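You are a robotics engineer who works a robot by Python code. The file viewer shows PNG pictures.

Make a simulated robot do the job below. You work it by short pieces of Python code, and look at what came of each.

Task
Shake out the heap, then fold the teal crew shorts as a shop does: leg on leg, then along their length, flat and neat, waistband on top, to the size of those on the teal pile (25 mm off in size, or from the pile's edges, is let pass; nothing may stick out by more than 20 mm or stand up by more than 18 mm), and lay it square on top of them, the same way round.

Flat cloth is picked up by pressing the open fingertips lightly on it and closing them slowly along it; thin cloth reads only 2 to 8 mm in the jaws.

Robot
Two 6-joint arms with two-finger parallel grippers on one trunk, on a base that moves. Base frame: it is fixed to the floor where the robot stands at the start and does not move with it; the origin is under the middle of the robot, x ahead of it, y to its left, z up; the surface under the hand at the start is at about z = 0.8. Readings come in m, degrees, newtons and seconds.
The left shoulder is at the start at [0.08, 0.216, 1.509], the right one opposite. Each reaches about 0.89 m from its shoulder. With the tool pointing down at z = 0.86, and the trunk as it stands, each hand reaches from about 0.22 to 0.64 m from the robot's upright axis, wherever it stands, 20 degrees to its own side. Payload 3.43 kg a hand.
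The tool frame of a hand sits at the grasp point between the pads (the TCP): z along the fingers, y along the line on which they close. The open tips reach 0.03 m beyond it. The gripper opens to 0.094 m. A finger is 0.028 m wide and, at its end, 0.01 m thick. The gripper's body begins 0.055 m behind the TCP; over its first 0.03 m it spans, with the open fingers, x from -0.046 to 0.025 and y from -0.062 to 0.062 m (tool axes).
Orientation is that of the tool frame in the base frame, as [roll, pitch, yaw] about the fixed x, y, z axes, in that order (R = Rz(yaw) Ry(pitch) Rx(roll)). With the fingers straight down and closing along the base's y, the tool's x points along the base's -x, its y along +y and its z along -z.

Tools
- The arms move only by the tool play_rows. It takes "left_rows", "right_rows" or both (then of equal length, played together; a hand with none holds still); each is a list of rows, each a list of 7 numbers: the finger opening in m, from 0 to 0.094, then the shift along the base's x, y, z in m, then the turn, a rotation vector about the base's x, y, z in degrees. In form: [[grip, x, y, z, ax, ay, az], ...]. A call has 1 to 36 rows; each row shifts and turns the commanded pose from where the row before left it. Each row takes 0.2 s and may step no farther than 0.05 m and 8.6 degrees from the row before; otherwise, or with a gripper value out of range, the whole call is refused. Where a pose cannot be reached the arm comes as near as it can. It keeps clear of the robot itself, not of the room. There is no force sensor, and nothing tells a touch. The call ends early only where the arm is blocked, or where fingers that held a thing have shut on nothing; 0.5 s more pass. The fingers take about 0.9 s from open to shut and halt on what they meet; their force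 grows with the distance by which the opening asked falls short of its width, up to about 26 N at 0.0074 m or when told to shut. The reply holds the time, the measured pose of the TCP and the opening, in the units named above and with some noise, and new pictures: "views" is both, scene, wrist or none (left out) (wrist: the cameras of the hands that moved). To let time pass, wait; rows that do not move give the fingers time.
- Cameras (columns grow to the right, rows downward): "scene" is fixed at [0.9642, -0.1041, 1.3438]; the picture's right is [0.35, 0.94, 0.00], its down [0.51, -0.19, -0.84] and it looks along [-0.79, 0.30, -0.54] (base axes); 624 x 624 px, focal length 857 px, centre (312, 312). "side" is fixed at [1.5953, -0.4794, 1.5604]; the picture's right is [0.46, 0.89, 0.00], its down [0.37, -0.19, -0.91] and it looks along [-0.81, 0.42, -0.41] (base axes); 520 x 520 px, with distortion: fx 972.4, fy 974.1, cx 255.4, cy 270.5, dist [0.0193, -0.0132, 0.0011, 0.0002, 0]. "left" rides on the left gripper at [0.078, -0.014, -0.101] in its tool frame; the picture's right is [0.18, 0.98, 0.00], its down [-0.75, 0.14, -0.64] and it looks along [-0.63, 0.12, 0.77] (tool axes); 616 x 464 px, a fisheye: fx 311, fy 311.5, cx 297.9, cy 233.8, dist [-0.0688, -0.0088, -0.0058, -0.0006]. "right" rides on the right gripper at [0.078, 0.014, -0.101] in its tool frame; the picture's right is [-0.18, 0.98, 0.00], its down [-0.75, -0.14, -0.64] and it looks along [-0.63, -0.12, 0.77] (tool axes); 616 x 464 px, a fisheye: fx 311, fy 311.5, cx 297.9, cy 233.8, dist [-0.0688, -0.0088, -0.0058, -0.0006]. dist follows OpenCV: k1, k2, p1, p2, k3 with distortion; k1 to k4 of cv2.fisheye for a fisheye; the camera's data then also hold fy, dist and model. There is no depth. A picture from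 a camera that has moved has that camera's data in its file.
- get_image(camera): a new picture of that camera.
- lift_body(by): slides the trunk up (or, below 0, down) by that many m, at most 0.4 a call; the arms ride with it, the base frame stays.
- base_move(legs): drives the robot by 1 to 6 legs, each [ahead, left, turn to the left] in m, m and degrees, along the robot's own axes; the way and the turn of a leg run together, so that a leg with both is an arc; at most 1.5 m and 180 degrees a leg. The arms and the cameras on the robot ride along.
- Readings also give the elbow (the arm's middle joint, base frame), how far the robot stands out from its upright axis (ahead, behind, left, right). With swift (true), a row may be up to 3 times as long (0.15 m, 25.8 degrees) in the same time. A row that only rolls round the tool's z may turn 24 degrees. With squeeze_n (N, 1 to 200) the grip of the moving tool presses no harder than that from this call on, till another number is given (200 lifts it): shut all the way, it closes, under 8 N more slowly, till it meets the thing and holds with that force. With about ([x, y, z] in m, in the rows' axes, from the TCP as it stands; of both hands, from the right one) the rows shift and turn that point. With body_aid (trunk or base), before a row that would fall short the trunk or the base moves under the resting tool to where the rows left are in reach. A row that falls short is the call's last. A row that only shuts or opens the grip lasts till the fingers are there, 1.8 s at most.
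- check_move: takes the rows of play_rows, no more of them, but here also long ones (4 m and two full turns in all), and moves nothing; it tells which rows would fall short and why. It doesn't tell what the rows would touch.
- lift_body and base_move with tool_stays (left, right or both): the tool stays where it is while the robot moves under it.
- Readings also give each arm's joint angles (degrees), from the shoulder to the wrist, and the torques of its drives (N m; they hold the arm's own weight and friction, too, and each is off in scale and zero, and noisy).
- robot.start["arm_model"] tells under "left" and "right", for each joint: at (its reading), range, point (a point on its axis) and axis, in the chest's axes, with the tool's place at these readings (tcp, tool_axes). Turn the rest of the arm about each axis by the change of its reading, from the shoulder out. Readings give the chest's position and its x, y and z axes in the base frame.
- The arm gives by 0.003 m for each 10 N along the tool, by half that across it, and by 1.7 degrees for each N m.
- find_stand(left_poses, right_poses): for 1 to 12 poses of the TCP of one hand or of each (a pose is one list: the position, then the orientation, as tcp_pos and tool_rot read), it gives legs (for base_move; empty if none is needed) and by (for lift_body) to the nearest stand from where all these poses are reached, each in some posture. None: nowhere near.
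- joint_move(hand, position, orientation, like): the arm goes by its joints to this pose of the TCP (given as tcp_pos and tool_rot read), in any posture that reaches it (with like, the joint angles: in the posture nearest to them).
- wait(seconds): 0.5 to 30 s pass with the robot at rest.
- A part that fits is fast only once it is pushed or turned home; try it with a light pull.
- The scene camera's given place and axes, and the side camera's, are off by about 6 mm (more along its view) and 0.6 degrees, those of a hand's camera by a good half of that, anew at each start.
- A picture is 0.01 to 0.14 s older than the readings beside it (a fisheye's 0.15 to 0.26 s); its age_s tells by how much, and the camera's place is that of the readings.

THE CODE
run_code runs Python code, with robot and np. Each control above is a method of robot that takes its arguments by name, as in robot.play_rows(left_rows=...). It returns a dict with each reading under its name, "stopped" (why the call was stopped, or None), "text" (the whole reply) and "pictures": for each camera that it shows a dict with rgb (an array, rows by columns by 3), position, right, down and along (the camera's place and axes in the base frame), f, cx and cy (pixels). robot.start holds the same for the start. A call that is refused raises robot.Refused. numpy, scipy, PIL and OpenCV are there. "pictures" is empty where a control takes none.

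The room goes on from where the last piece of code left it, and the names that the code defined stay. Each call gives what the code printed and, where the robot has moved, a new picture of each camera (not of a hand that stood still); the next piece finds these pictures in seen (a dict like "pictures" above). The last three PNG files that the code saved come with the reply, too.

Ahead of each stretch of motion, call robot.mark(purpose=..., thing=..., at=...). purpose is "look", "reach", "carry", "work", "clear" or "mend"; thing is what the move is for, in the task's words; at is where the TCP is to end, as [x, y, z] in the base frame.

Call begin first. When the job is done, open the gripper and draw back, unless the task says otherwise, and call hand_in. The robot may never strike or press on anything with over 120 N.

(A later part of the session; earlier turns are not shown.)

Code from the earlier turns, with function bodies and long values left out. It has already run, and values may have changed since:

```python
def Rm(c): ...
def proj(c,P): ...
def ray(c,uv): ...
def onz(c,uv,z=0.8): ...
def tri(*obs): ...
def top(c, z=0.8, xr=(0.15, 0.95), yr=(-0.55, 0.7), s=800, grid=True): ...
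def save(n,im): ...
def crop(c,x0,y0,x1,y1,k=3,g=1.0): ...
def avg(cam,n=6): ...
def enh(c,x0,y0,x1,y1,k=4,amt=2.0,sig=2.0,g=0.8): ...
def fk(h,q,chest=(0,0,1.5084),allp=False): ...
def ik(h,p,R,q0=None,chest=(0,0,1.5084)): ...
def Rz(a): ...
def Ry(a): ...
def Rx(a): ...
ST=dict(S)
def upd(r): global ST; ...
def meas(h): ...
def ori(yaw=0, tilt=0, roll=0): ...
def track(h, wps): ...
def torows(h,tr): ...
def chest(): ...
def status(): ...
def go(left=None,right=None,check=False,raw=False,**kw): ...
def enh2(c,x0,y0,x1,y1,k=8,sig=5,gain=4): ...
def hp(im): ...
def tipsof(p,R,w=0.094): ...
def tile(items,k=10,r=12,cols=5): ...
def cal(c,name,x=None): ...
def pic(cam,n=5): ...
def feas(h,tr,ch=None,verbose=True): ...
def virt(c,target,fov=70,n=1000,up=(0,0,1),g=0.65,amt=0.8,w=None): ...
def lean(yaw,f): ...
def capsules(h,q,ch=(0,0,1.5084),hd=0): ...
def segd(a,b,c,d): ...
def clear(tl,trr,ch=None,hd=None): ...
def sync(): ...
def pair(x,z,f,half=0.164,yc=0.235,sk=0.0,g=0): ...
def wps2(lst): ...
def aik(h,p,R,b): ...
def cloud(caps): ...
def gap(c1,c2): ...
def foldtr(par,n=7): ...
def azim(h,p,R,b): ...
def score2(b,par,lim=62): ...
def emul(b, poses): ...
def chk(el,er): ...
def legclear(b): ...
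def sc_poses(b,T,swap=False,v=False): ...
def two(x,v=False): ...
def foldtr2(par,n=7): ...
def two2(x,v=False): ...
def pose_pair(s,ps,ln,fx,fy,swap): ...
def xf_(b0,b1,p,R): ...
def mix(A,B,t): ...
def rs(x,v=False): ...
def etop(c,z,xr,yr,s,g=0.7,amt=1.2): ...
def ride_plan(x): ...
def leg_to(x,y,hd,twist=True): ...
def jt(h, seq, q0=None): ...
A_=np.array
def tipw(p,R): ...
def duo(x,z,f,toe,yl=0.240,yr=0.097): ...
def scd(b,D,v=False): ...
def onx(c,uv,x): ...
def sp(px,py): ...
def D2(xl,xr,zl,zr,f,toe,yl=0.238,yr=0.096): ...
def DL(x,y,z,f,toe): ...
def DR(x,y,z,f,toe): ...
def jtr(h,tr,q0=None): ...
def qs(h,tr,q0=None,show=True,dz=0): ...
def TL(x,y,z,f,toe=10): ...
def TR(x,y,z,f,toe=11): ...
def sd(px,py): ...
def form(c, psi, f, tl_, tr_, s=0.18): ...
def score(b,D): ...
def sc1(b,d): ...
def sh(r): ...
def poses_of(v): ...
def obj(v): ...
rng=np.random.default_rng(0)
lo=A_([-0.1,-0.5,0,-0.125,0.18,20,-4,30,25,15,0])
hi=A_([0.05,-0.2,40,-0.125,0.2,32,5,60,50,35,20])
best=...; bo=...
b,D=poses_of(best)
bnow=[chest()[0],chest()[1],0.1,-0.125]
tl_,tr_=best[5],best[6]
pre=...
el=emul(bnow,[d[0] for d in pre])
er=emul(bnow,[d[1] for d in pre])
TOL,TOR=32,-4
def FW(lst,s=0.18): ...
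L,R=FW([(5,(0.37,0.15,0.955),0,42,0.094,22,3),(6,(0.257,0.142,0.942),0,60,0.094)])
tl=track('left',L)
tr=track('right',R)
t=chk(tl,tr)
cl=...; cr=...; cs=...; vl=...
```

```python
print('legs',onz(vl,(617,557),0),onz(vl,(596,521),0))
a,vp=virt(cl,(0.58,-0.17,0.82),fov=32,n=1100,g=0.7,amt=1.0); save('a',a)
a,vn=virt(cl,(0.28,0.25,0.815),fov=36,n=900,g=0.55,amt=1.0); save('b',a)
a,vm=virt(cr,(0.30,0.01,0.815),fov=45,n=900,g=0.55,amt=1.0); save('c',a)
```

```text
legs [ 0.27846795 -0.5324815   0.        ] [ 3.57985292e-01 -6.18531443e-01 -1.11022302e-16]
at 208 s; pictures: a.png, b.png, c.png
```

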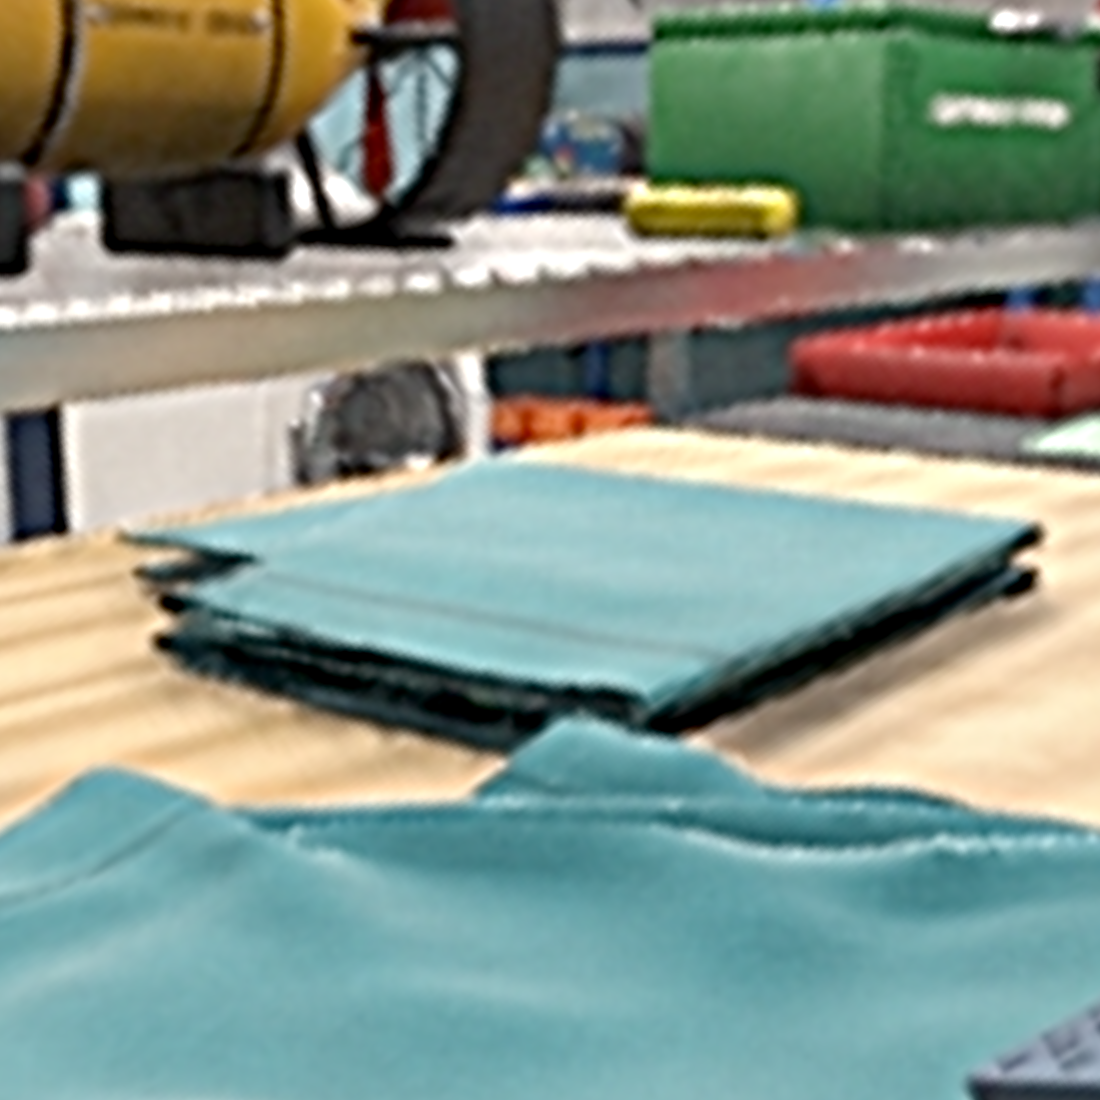

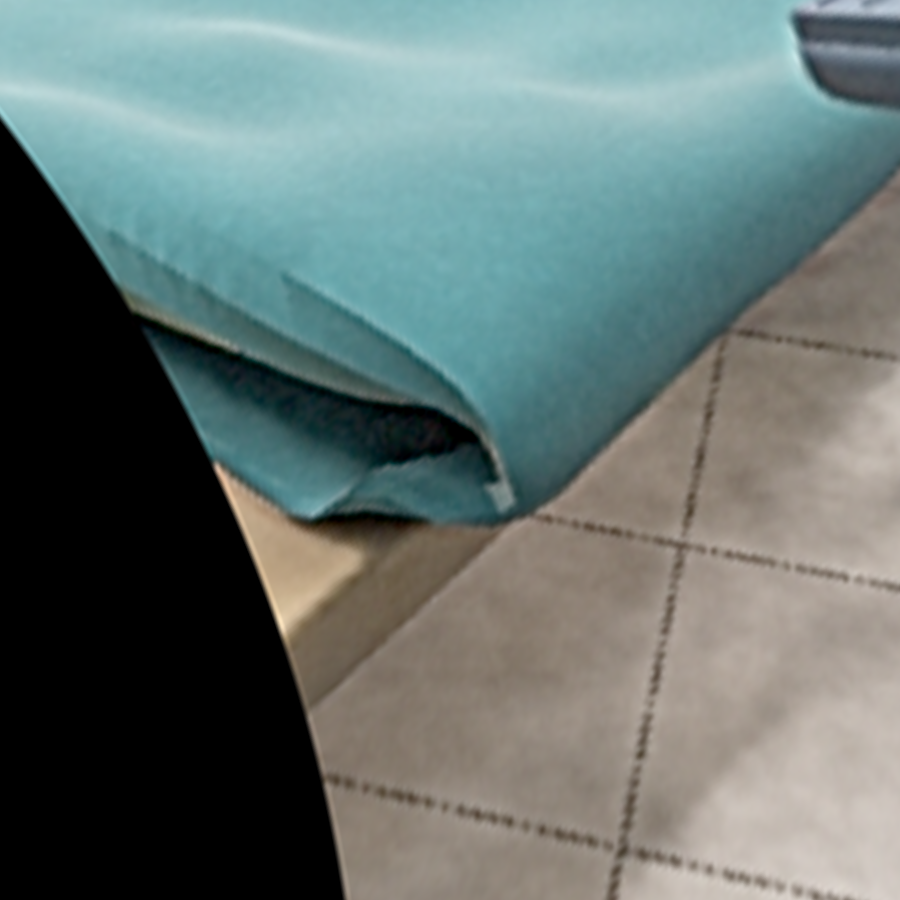

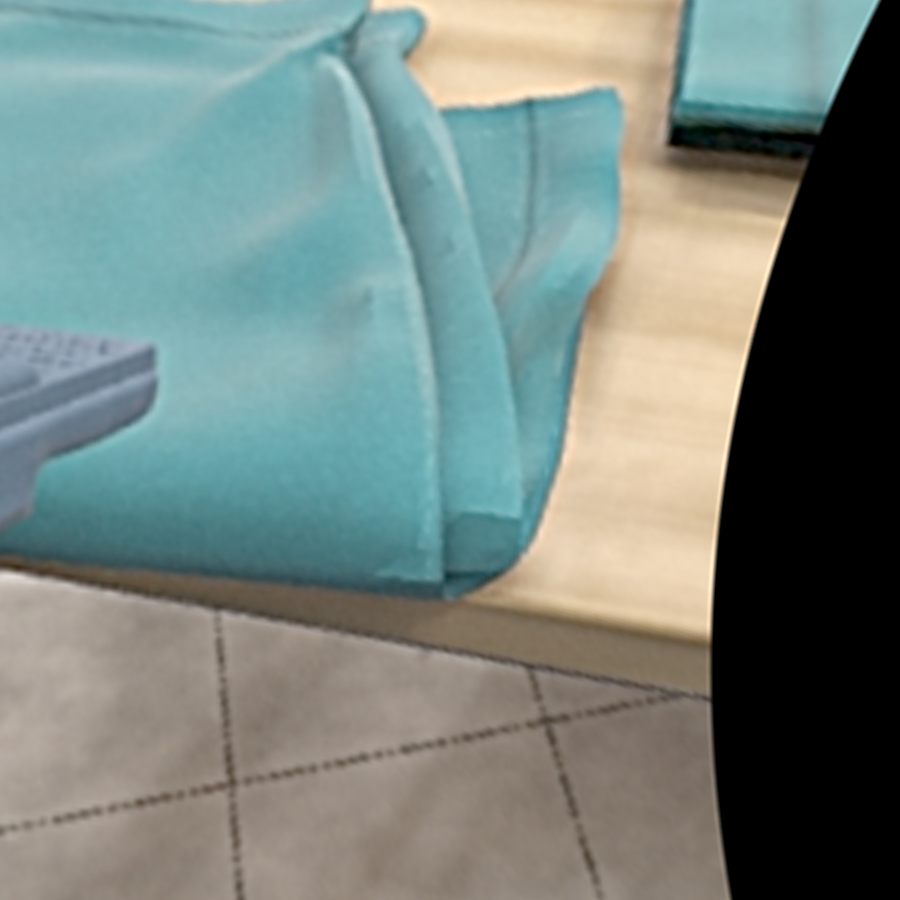

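```python
r=robot.lift_body(by=-0.125); upd(r); print(r['stopped']); sync(); status()
cl=pic('left',4); cr=pic('right',4); cs=pic('scene',4); cd=pic('side',4)
a,vl=virt(cl,(0.29,0.22,0.81),fov=80,n=900,g=0.55,amt=1.0); save('a',a)
a,vr=virt(cr,(0.29,0.04,0.81),fov=80,n=900,g=0.55,amt=1.0); save('b',a)
```

```text
None
left pos [0.2343 0.2484 0.8297] rot [116.1, 15.2, 61.5] grip 0.0939 err mm [0. 0. 0.] q [-5.9, -29.5, 0.0, 101.0, 71.3, -28.7, -155.4]
right pos [0.232  0.0541 0.8319] rot [-120.1, -1.7, -93.2] grip 0.0939 err mm [0. 0. 0.] q [-48.2, -26.8, 0.0, 103.5, -61.7, -51.2, -9.7]
t 210.5 chest [-0.1401, 0.1529, 1.384] base [-0.1335, 0.1609, 0.1]
at 210 s; pictures: scene, right, left, side, a.png, b.png
```

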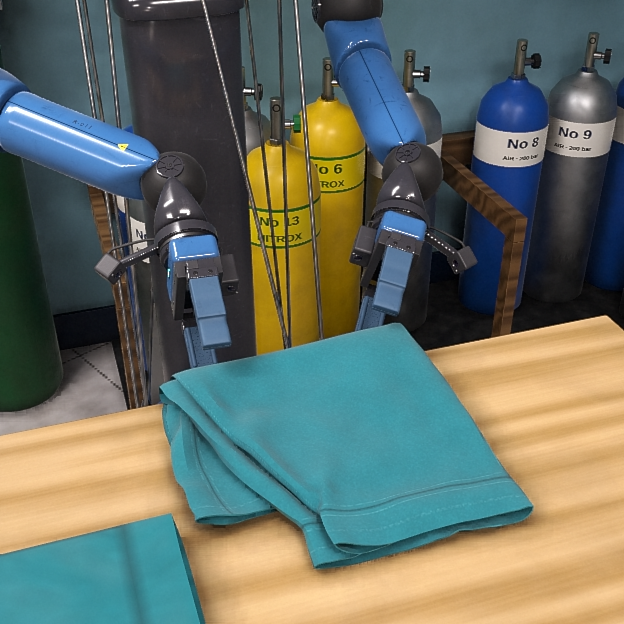

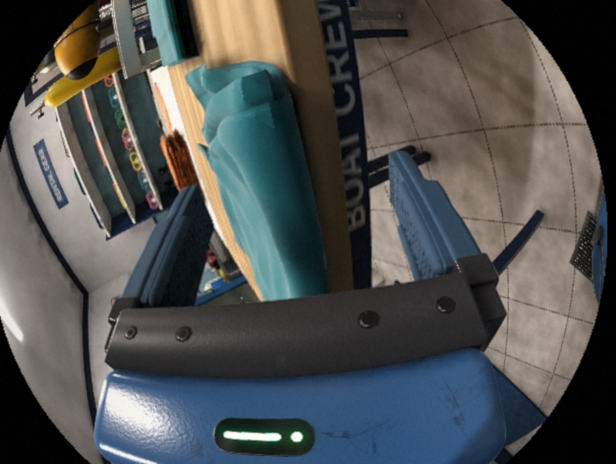

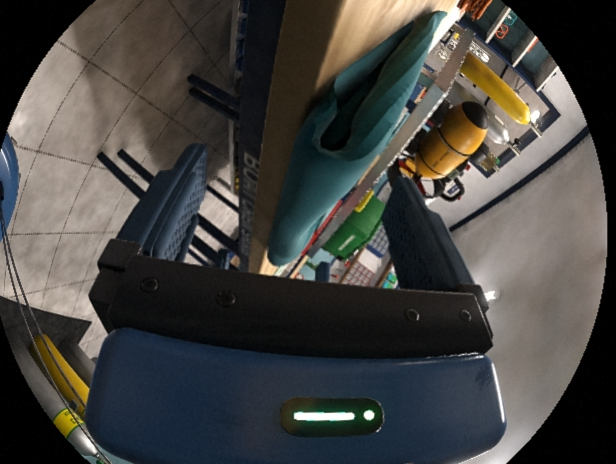

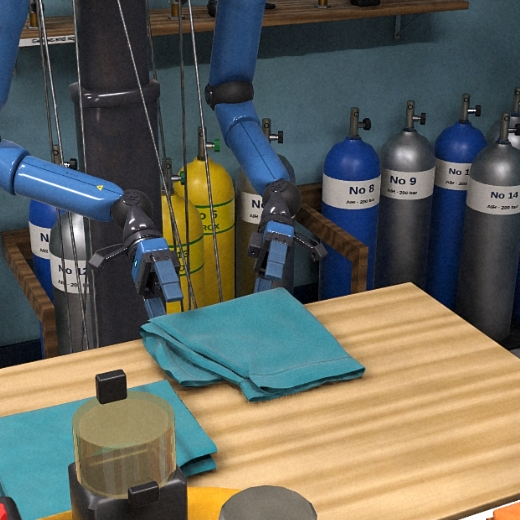

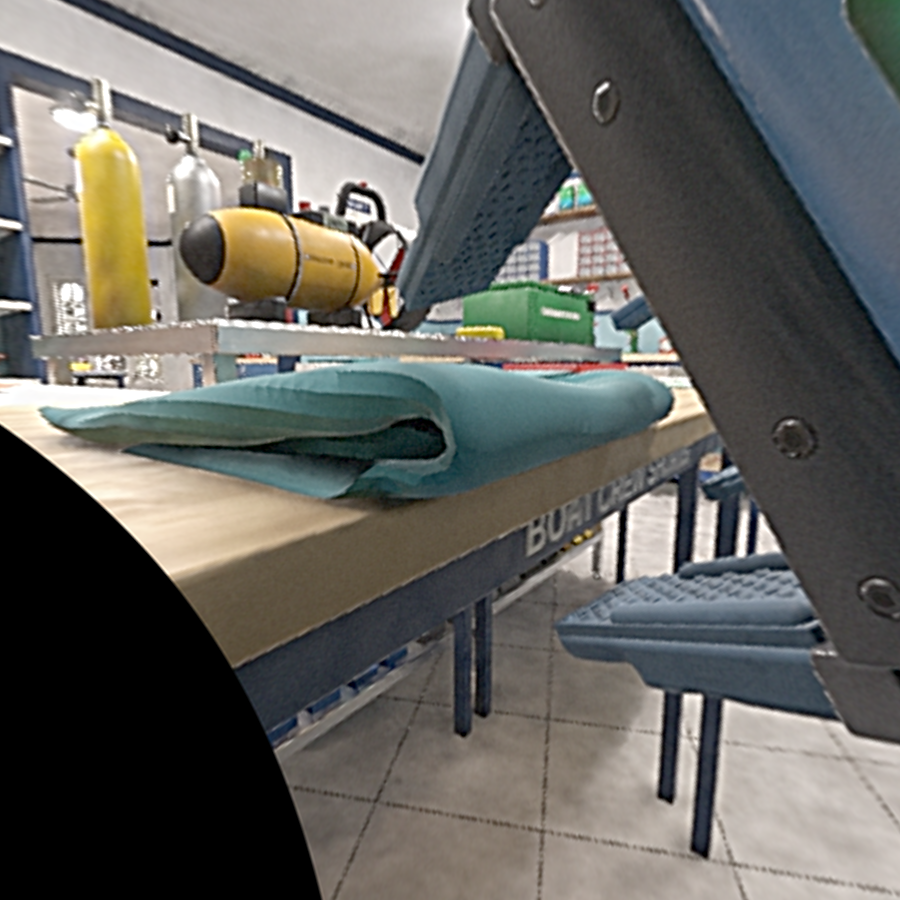

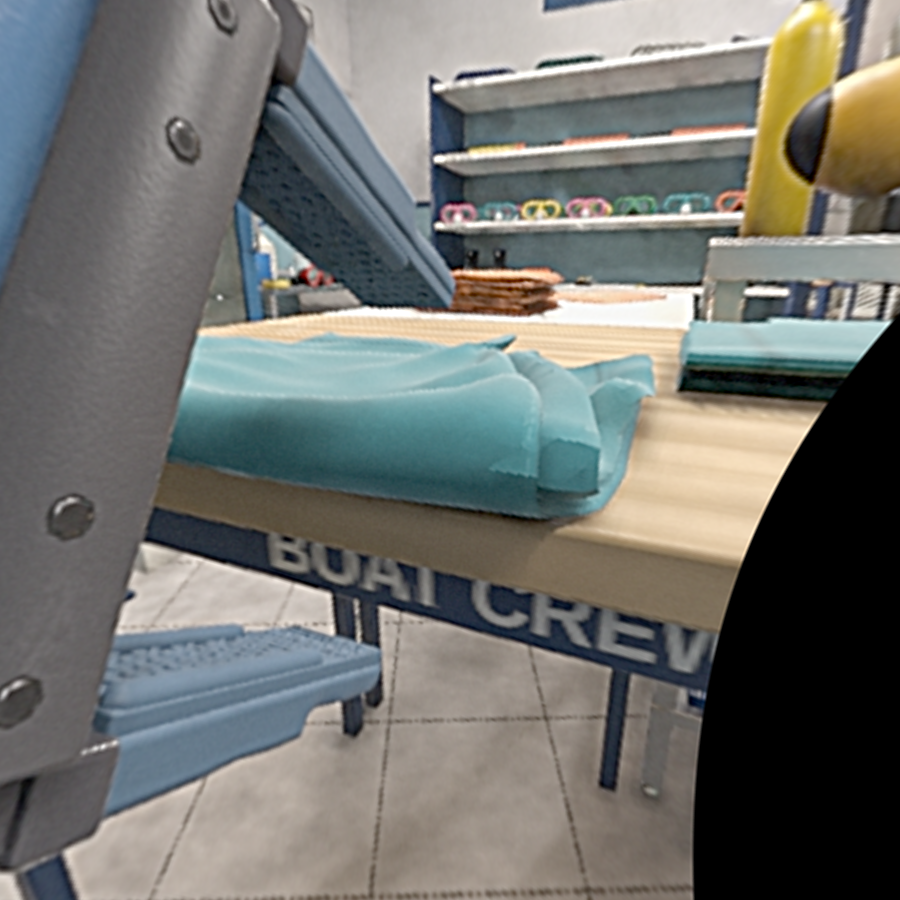

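```python
def ony(c,uv,y):
    d=ray(c,uv); o=np.array(c['position']); return o+d*(y-o[1])/d[1]
print(cl['position'],cr['position'])
for uv in [(455,450),(440,405),(385,362),(443,440),(410,500),(300,372)]: print('L',uv,np.round(ony(vl,uv,0.257),4))
for uv in [(535,470),(528,385),(540,518),(505,348)]: print('R',uv,np.round(ony(vr,uv,0.009),4))
for uv in [(598,445),(598,490)]: print('Ri',uv,np.round(ony(vr,uv,-0.005),4))
print(tri((vr,(535,472)),(vm,(441,582))),tri((vr,(598,445)),(vm,(521,519))),tri((vl,(453,462)),(vn,(512,500))))
# table edge from top and bottom edge
print(onz(vl,(180,583),0.80),onz(vl,(235,667),0.775),onz(vr,(730,570),0.80),onz(vr,(718,628),0.775))
```

```text
[0.18946568 0.36668606 0.84019065] [ 0.13382411 -0.01965134  0.8675945 ]
L (455, 450) [0.2631 0.257  0.8178]
L (440, 405) [0.2677 0.257  0.8288]
L (385, 362) [0.2856 0.257  0.8394]
L (443, 440) [0.2668 0.257  0.82  ]
L (410, 500) [0.2777 0.257  0.8027]
L (300, 372) [0.3197 0.257  0.8363]
R (535, 470) [0.2777 0.009  0.8117]
R (528, 385) [0.263  0.009  0.8395]
R (540, 518) [0.2901 0.009  0.7906]
R (505, 348) [0.2401 0.009  0.8517]
Ri (598, 445) [ 0.3127 -0.005   0.81  ]
Ri (598, 490) [ 0.3321 -0.005   0.7857]
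(array([0.26174776, 0.00543439, 0.8173416 ]), [0.0003620240703501797, 0.0003620240703501486]) (array([ 0.27729467, -0.00831271,  0.82142923]), [0.00040955613663843976, 0.00040955613663843325]) (array([0.26746825, 0.25137389, 0.81333933]), [5.5870481721606776e-05, 5.5870481721498695e-05])
[0.28208544 0.31844679 0.8       ] [0.28728743 0.30559186 0.775     ] [ 0.25981492 -0.04184344  0.8       ] [ 0.27289756 -0.04398405  0.775     ]
at 210 s; pictures: none, as the robot has not moved
```

```python
L,R=FW([(2,(0.280,0.142,0.818),0,60,0.075),(5,(0.280,0.142,0.818),0,60,0.006),(2,(0.280,0.142,0.818),0,60,0.006)])
tl=track('left',L); tr=track('right',R)
L2,R2=FW([(4,(0.249,0.142,0.818),0,60,0.006)])
t=chk(track('left',L+L2),track('right',R+R2)); print(t)
if 'every row' in t:
    go(left=L,right=R,squeeze_n=10)
    cl=pic('left',4); cr=pic('right',4); cs=pic('scene',4); cd=pic('side',4)
    a,vl=virt(cl,(0.29,0.23,0.815),fov=60,n=900,g=0.55,amt=1.0); save('a',a)
    a,vr=virt(cr,(0.29,0.03,0.815),fov=60,n=900,g=0.55,amt=1.0); save('b',a)
```

```text
every row is in reach
left pos [0.2587 0.2484 0.8297] rot [115.8, 15.0, 61.6] grip 0.0171 err mm [ 0.7  0.5 -1. ] q [-5.3, -26.1, 0.0, 99.1, 69.6, -29.4, -153.6]
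right pos [0.255  0.054  0.8322] rot [-119.9, -2.0, -93.5] grip 0.0106 err mm [ 0.9 -0.1 -0.8] q [-43.3, -24.3, 0.0, 101.9, -60.4, -47.8, -13.7]
t 220.8 chest [-0.14, 0.1529, 1.3839] base [-0.1335, 0.1609, 0.1]
at 221 s; pictures: scene, right, left, side, a.png, b.png
```

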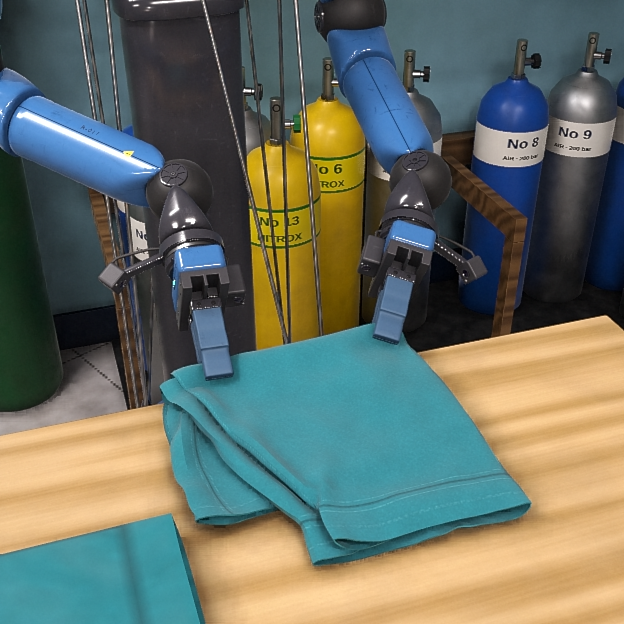

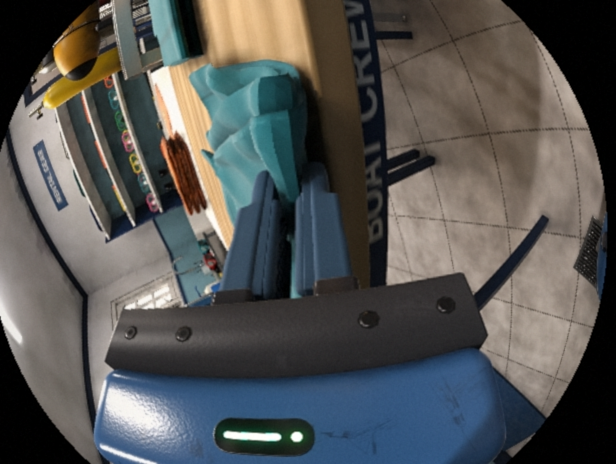

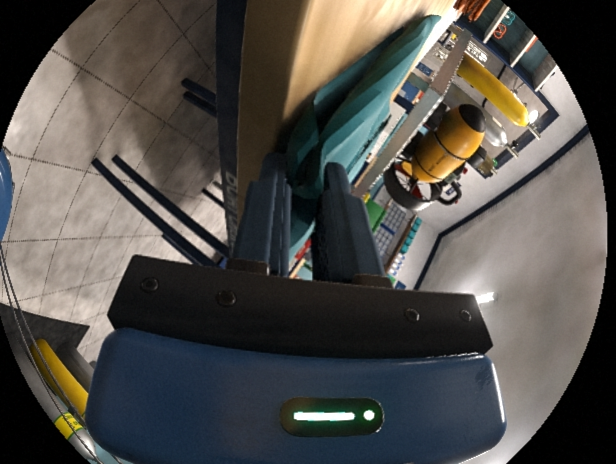

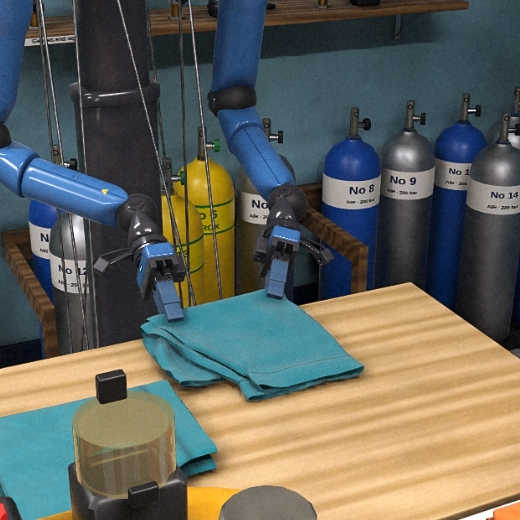

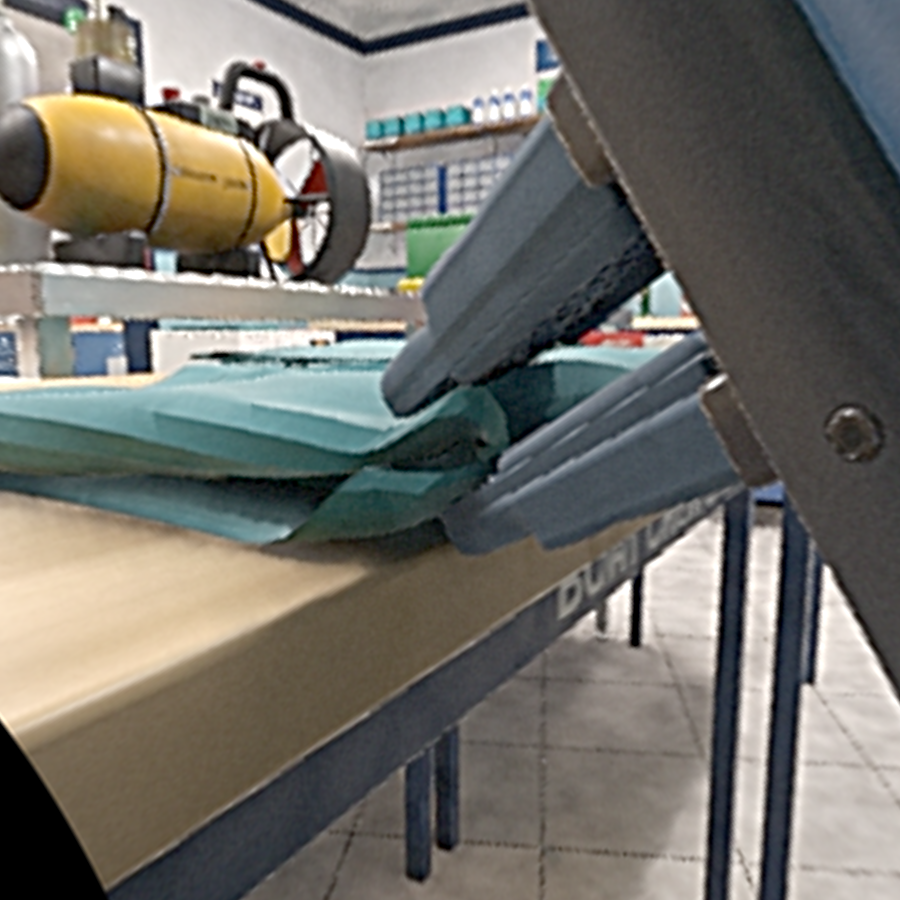

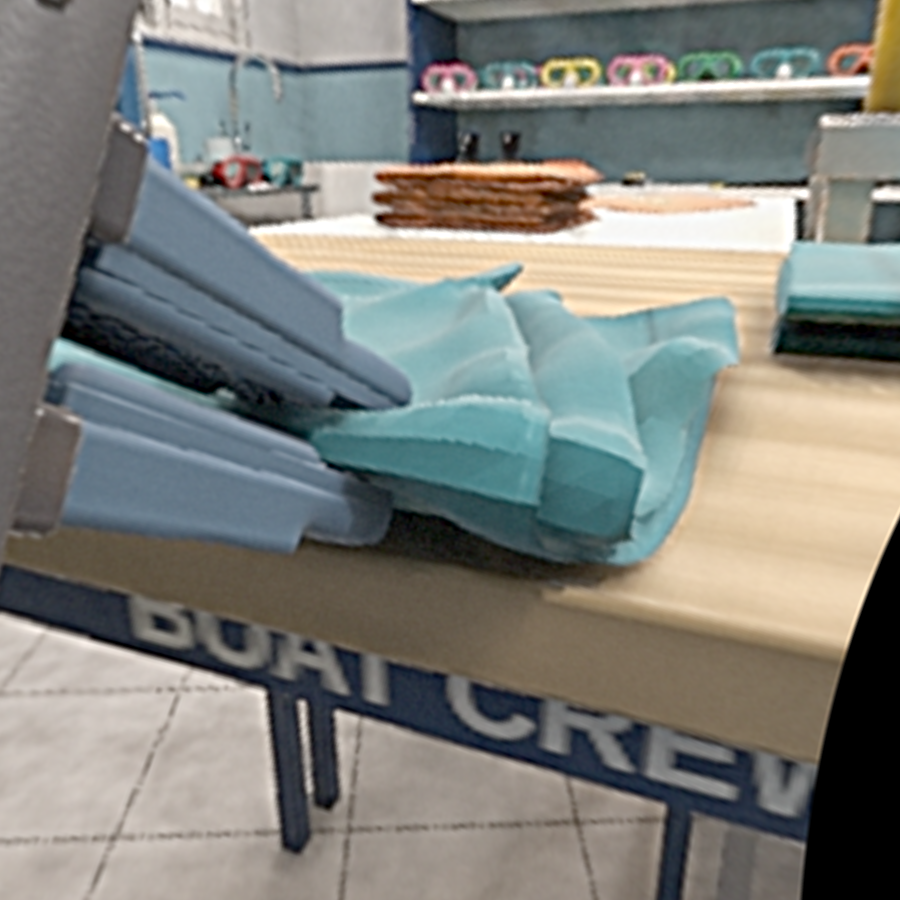

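```python
L,R=FW([(4,(0.250,0.142,0.817),0,60,0.006),(1,(0.250,0.142,0.817),0,60,0.075)])
go(left=L,right=R)
cl=pic('left',4); cr=pic('right',4); cs=pic('scene',4); cd=pic('side',4)
a,vl=virt(cl,(0.27,0.23,0.815),fov=70,n=900,g=0.55,amt=1.0); save('a',a)
a,vr=virt(cr,(0.27,0.03,0.815),fov=70,n=900,g=0.55,amt=1.0); save('b',a)
save('c',etop(cs,0.82,(0.18,0.6),(-0.1,0.35),2200))
```

```text
left pos [0.2282 0.2477 0.8295] rot [116.1, 15.2, 61.8] grip 0.0756 err mm [ 0.2 -0.2 -0.2] q [-6.8, -30.5, 0.0, 101.4, 72.0, -27.5, -155.8]
right pos [0.2244 0.0541 0.8309] rot [-119.8, -2.3, -93.5] grip 0.0752 err mm [ 0.3  0.  -1.1] q [-50.7, -27.2, 0.0, 103.3, -62.9, -53.6, -7.7]
t 222.6 chest [-0.14, 0.1529, 1.3839] base [-0.1335, 0.1608, 0.1]
at 223 s; pictures: scene, right, left, side, a.png, b.png, c.png
```

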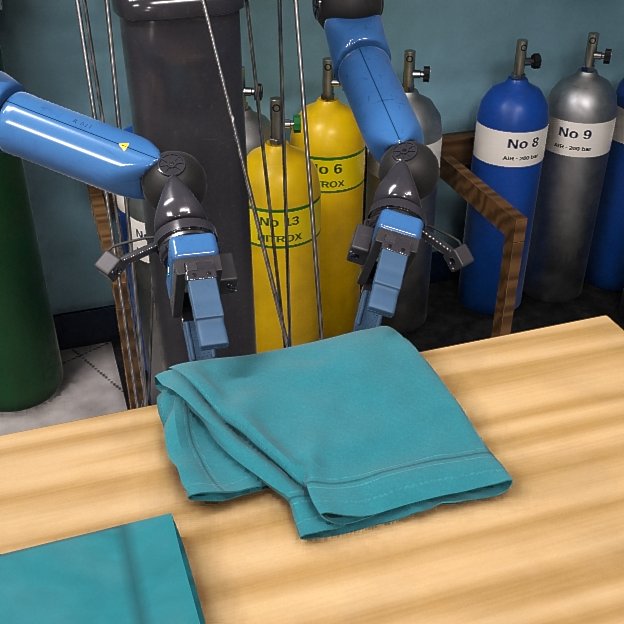

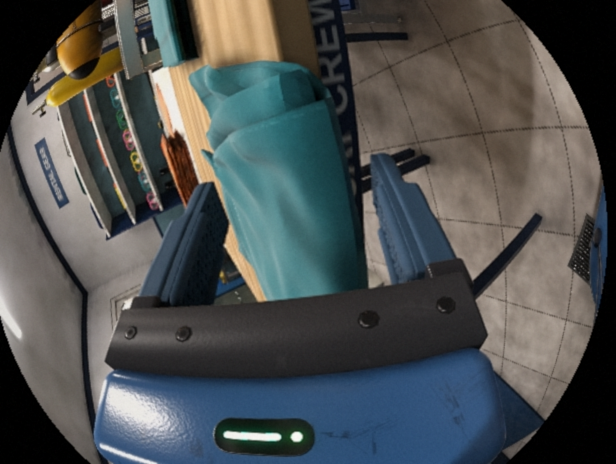

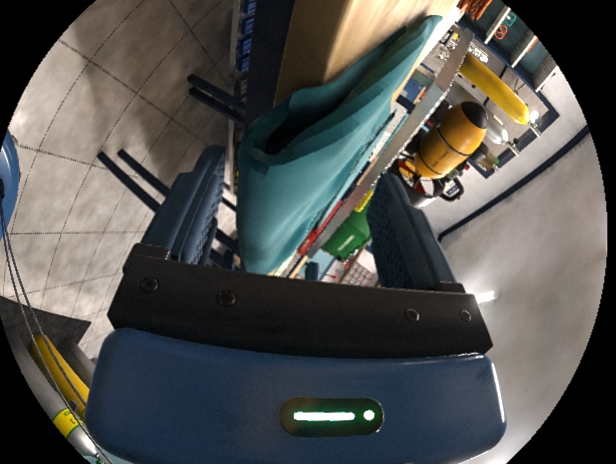

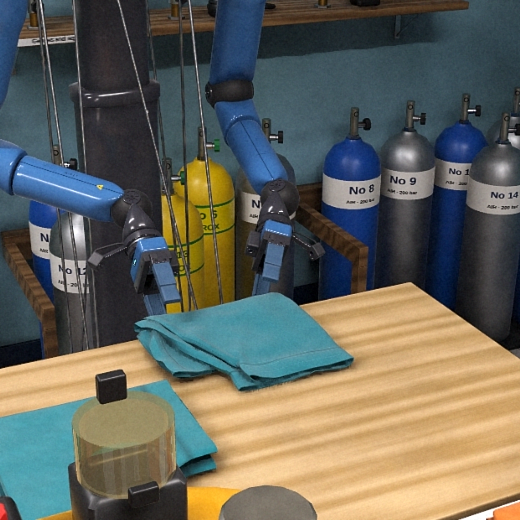

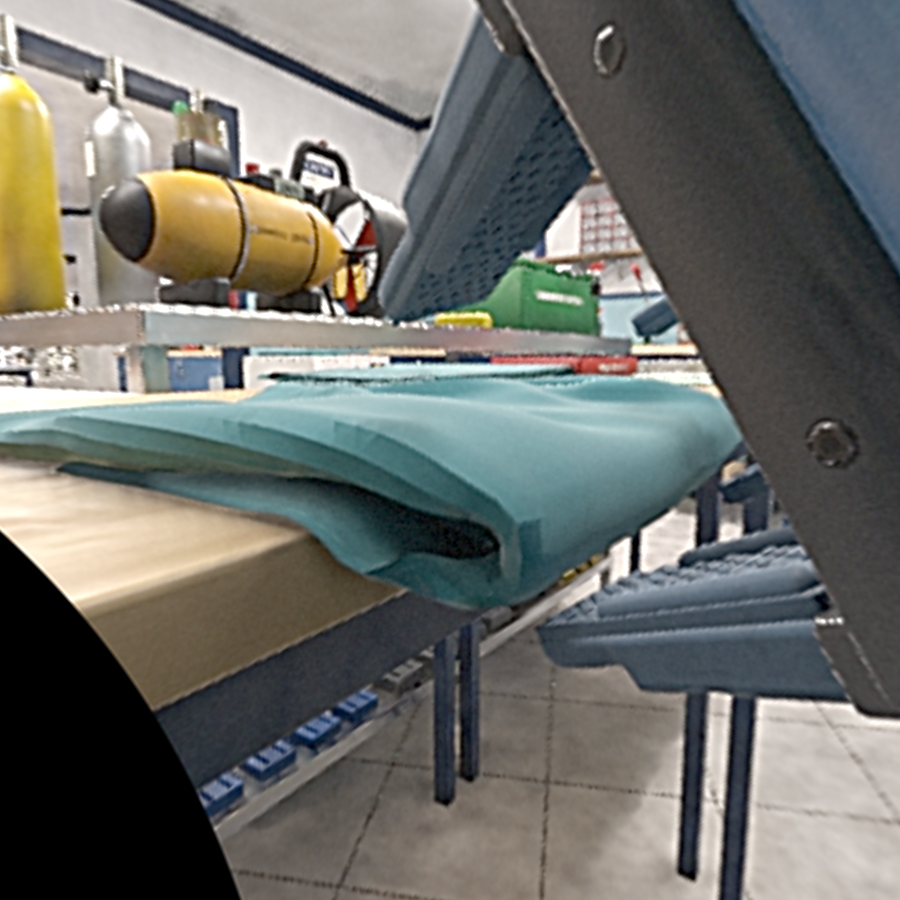

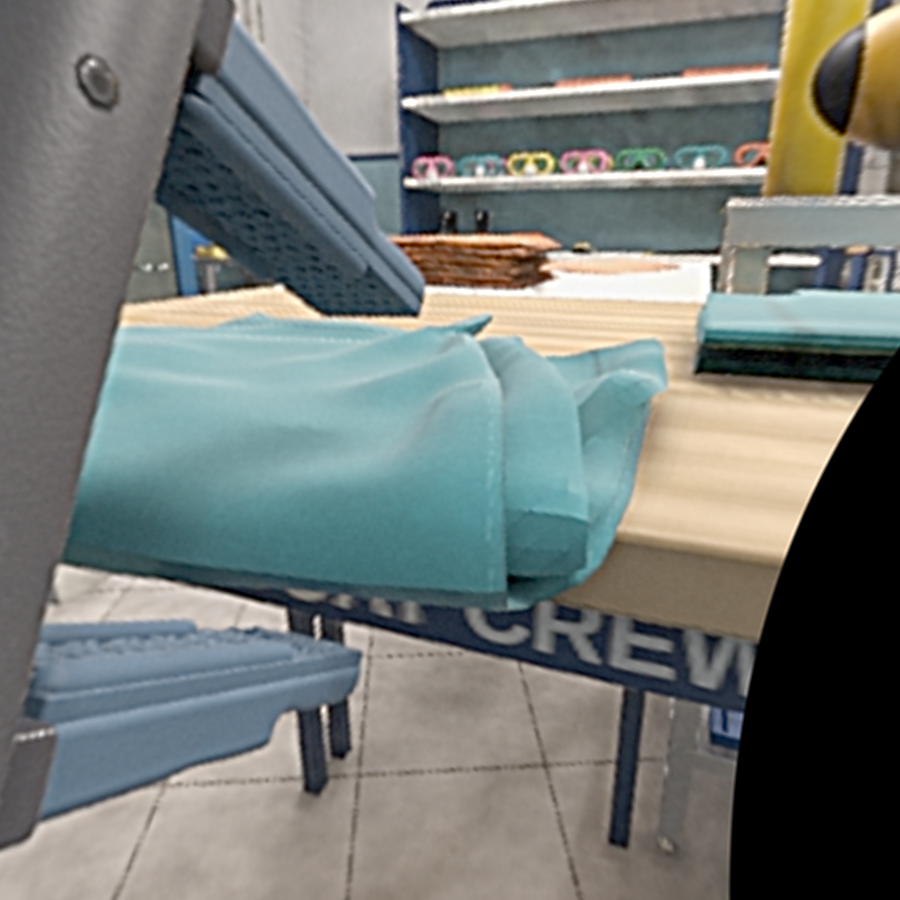

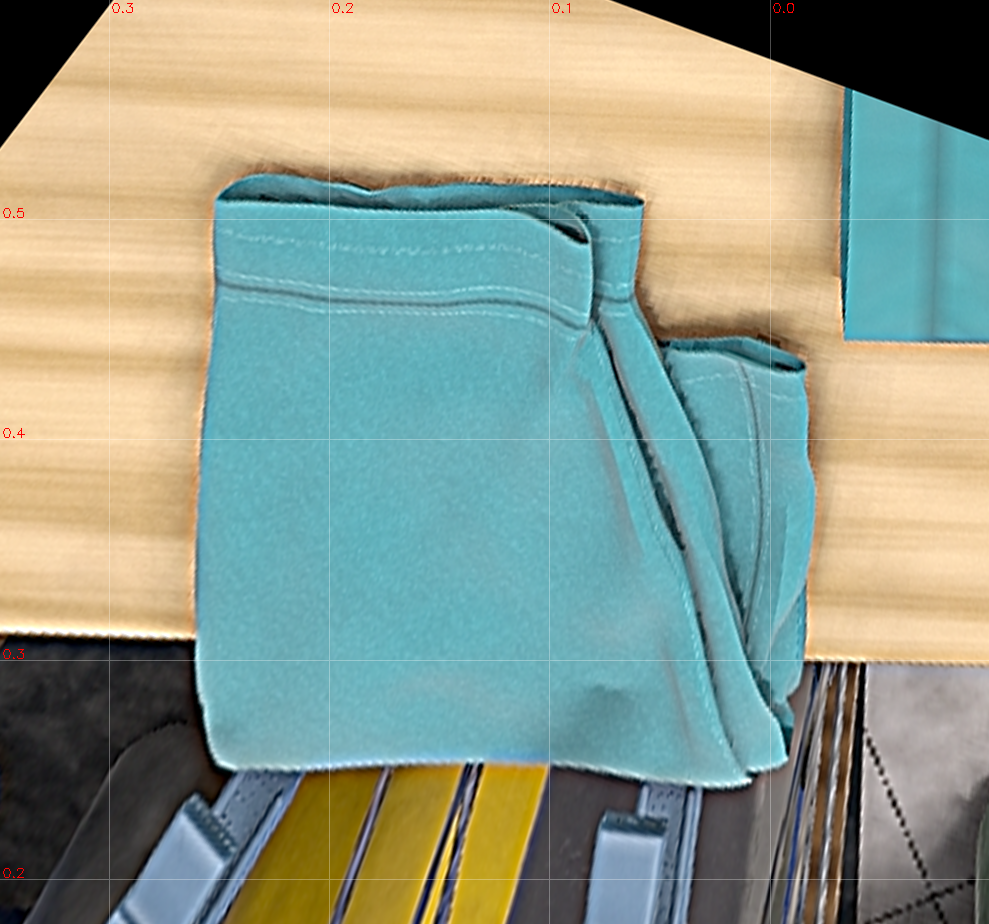

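```python
for uv in [(522,560),(495,500),(450,465),(380,425),(300,405),(480,608),(420,590),(340,555),(498,548)]: print('L',uv,np.round(ony(vl,uv,0.254),4))
print(tri((vr,(505,592)),(cs,np.ravel(proj(cs,A_([0.6-785/2200,0.35-750/2200,0.82]))))))
print(tri((vr,(587,522)),(cs,np.ravel(proj(cs,A_([0.6-765/2200,0.35-787/2200,0.82]))))))
```

```text
L (522, 560) [0.2375 0.254  0.7985]
L (495, 500) [0.2438 0.254  0.81  ]
L (450, 465) [0.2546 0.254  0.8162]
L (380, 425) [0.2732 0.254  0.8235]
L (300, 405) [0.298  0.254  0.8269]
L (480, 608) [0.2471 0.254  0.7863]
L (420, 590) [0.2626 0.254  0.787 ]
L (340, 555) [0.2863 0.254  0.791 ]
L (498, 548) [0.2429 0.254  0.8001]
(array([0.22547941, 0.00818068, 0.80592308]), [0.0038035779138378576, 0.0038035779138378993])
(array([ 0.24293934, -0.00697467,  0.81302344]), [0.00048308096153821243, 0.00048308096153822913])
at 223 s; pictures: none, as the robot has not moved
```

```python
L,R=FW([(2,(0.251,0.142,0.805),0,60,0.094),(3,(0.277,0.142,0.807),0,60,0.094),(3,(0.277,0.142,0.818),0,60,0.055),(4,(0.278,0.142,0.821),0,60,0.0),(1,(0.278,0.142,0.821),0,60,0.0)])
t=chk(track('left',L),track('right',R)); print(t)
if 'every row' in t:
    go(left=L,right=R,squeeze_n=200)
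    cl=pic('left',4); cr=pic('right',4); cs=pic('scene',4); cd=pic('side',4)
    a,vl=virt(cl,(0.28,0.23,0.82),fov=60,n=900,g=0.55,amt=1.0); save('a',a)
    a,vr=virt(cr,(0.28,0.03,0.82),fov=60,n=900,g=0.55,amt=1.0); save('b',a)
    save('c',etop(cs,0.82,(0.18,0.6),(-0.1,0.35),2200))
```

```text
every row is in reach
left pos [0.2566 0.2482 0.8329] rot [116.0, 15.3, 61.7] grip 0.0125 err mm [ 0.6  0.3 -0.8] q [-5.4, -26.6, 0.0, 100.0, 68.5, -29.6, -152.2]
right pos [0.2526 0.054  0.8349] rot [-119.9, -1.8, -93.3] grip 0.0152 err mm [ 0.5 -0.1 -1.1] q [-43.6, -24.8, 0.0, 102.7, -60.1, -48.0, -13.9]
t 227.1 chest [-0.14, 0.1529, 1.3839] base [-0.1335, 0.1609, 0.1]
at 227 s; pictures: scene, right, left, side, a.png, b.png, c.png
```

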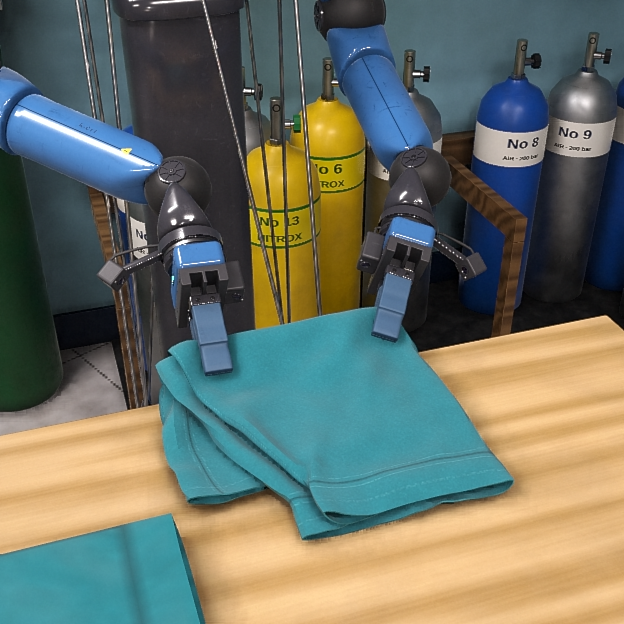

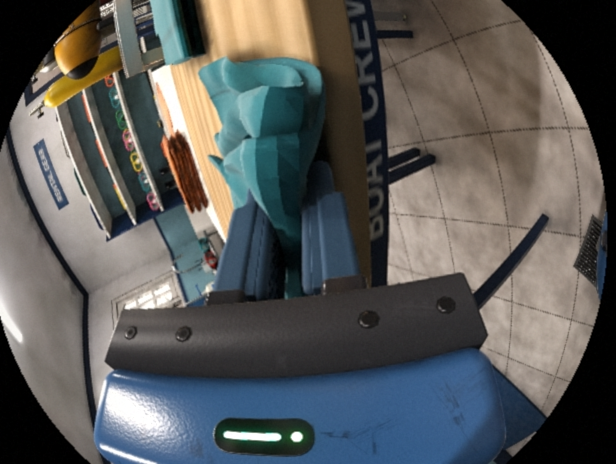

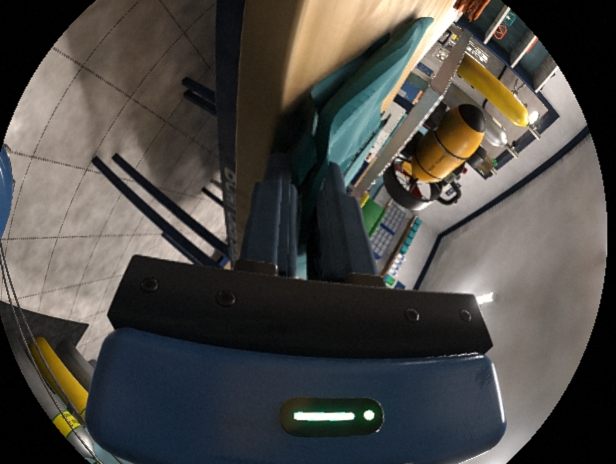

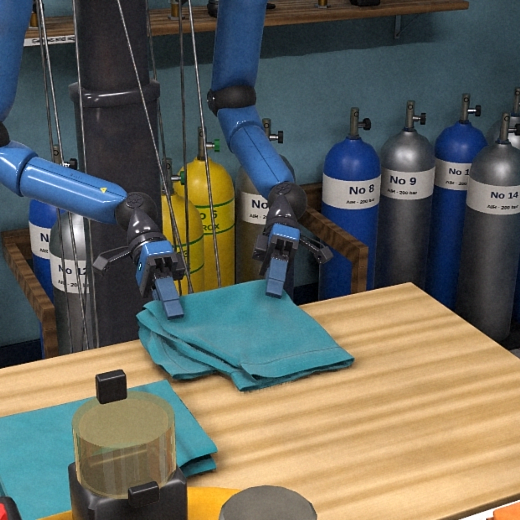

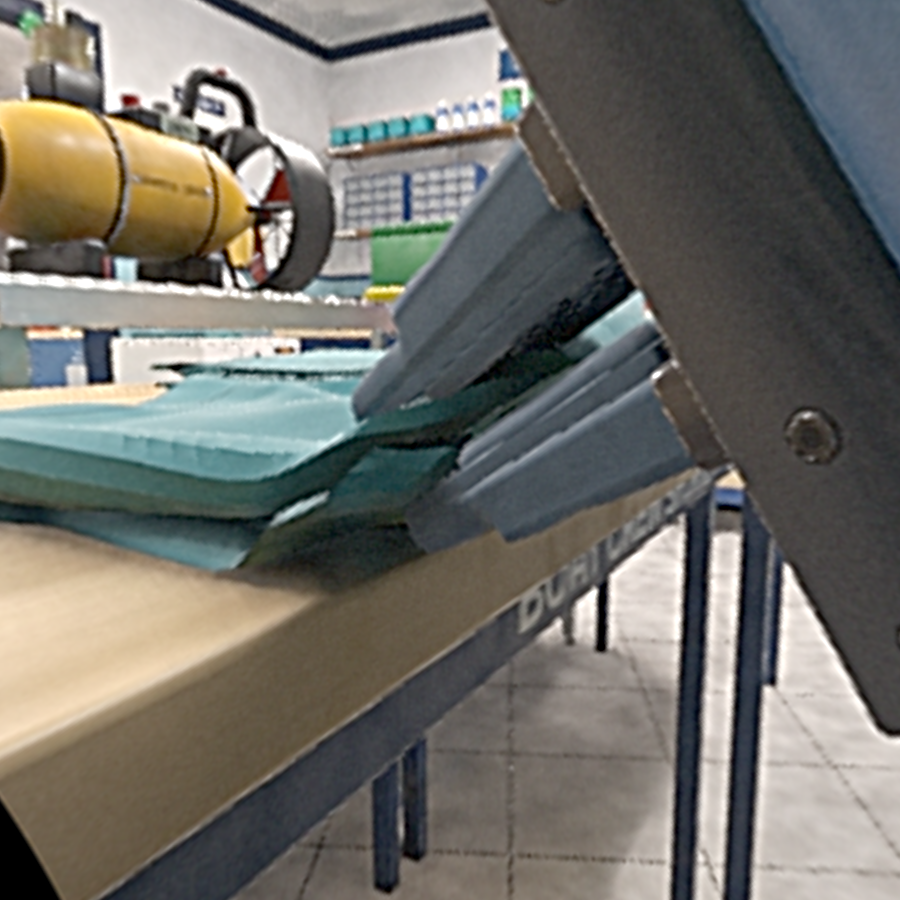

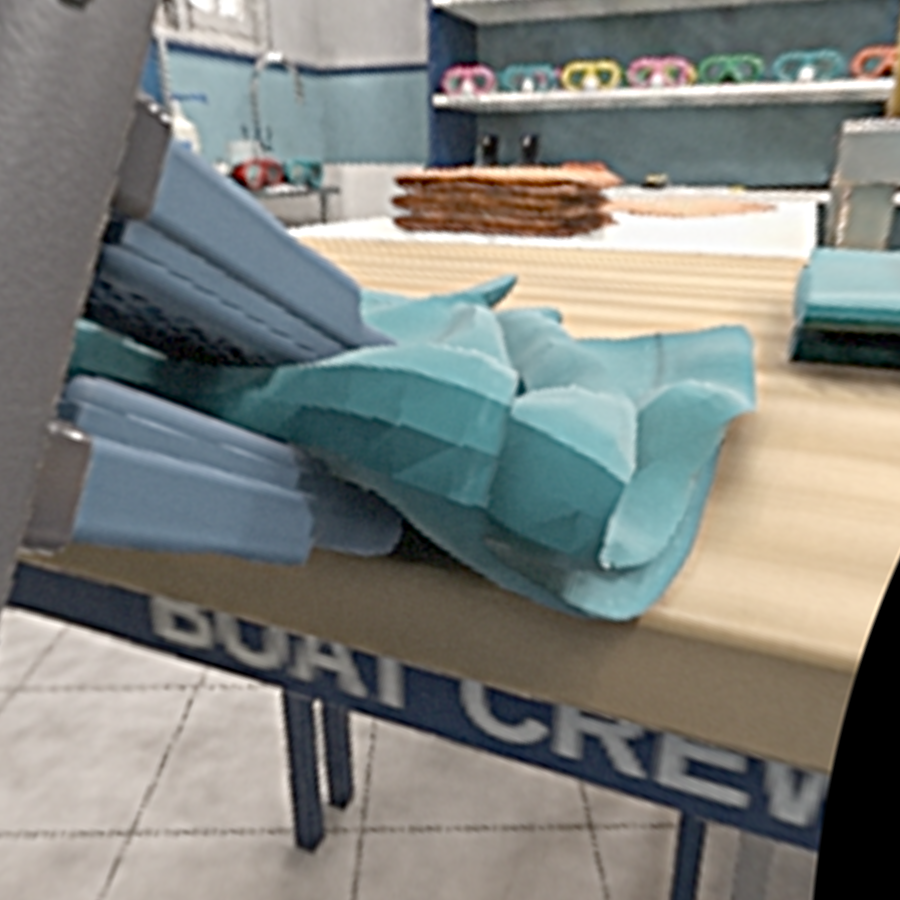

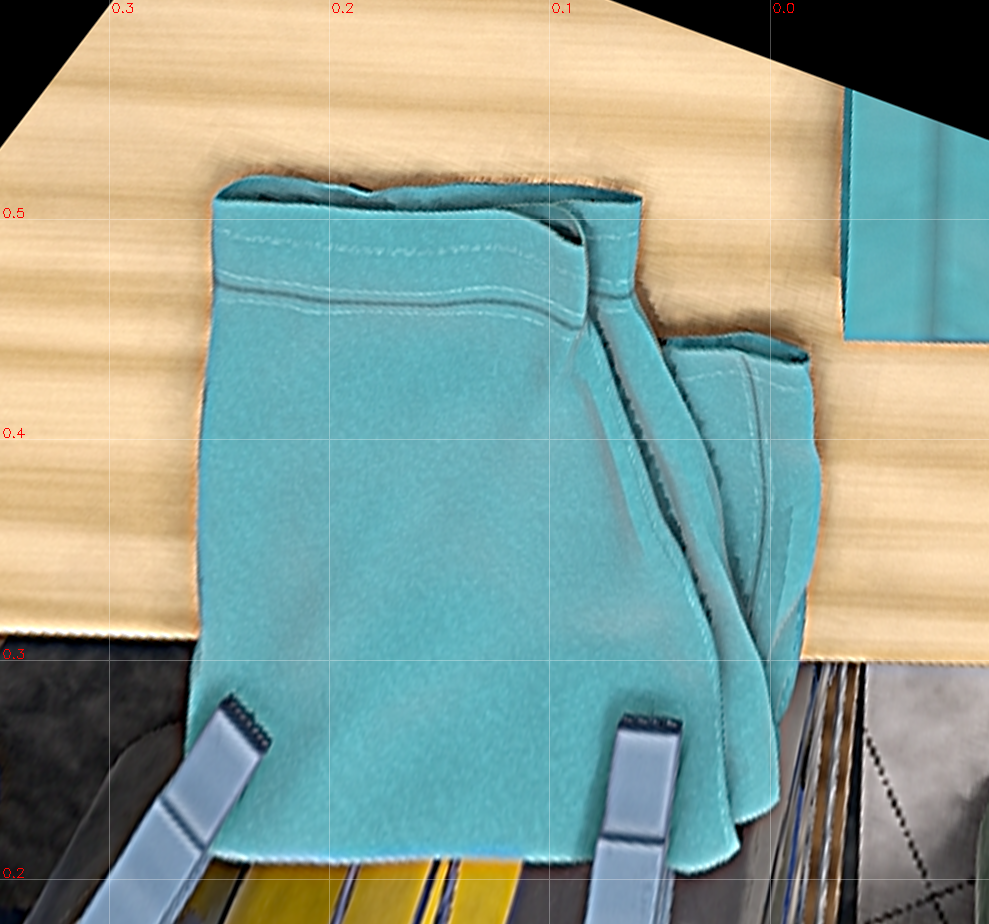

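```python
print('mat corner',onz(cl,(86,322),0.0))
BF=[-0.079,-0.395,30.7,-0.125]
ch=np.array(chest()); hd0=float(ST['robot x, y, heading'][2])
rel=Rz(-BF[2])@A_([0.566-BF[0],-0.005-BF[1],0]); cw=Rz(hd0)@rel+A_([ch[0],ch[1],0]); print(cw)
psi=90-BF[2]+hd0
L,R=FW([(2,(0.280,0.142,0.85),0,59,0.0),(4,(0.315,0.142,0.96),0,55,0.0),(4,(0.375,0.142,1.07),3,53,0.0),(5,(0.49,0.146,1.10),30,54,0.0),(5,(cw[0],cw[1],1.10),psi,56,0.0)])
tl=track('left',L); tr=track('right',R)
print(feas('left',tl),feas('right',tr),clear(tl,tr))
print(go(left=L,right=R,check=True))
print(leg_to(*BF[:3]))
```

```text
mat corner [-0.491156  -1.4223271  0.       ]
[0.61370476 0.16025768 0.        ]
left worst 0.0 min [ -31.  -28.    0.   98.  -46.  -79. -147.] max [ -3.  25.   0. 135.  63. -32. -27.] maxstep [4. 5. 0. 8. 8. 6. 8.]
right worst 0.0 min [ -44.  -25.    0.   45.  -58.  -84. -151.] max [ -2.  55.   0. 136.  46. -50. -17.] maxstep [ 5. 10.  0. 21.  8.  6. 12.]
1.3132898664228599e-11 2.6258717366250173e-11 [0.14 0.14 0.14 0.14 0.14 0.14 0.14 0.14 0.14 0.14 0.14 0.14 0.14 0.14
 0.14 0.14 0.14 0.13 0.11 0.08]
left rows 20 max step 0.036 turn 5.9
right rows 20 max step 0.036 turn 5.9
every row is in reach
None
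[-0.09621890383130934, -0.5570097463385758, 30.599999999999998]
at 227 s; pictures: scene, side
```

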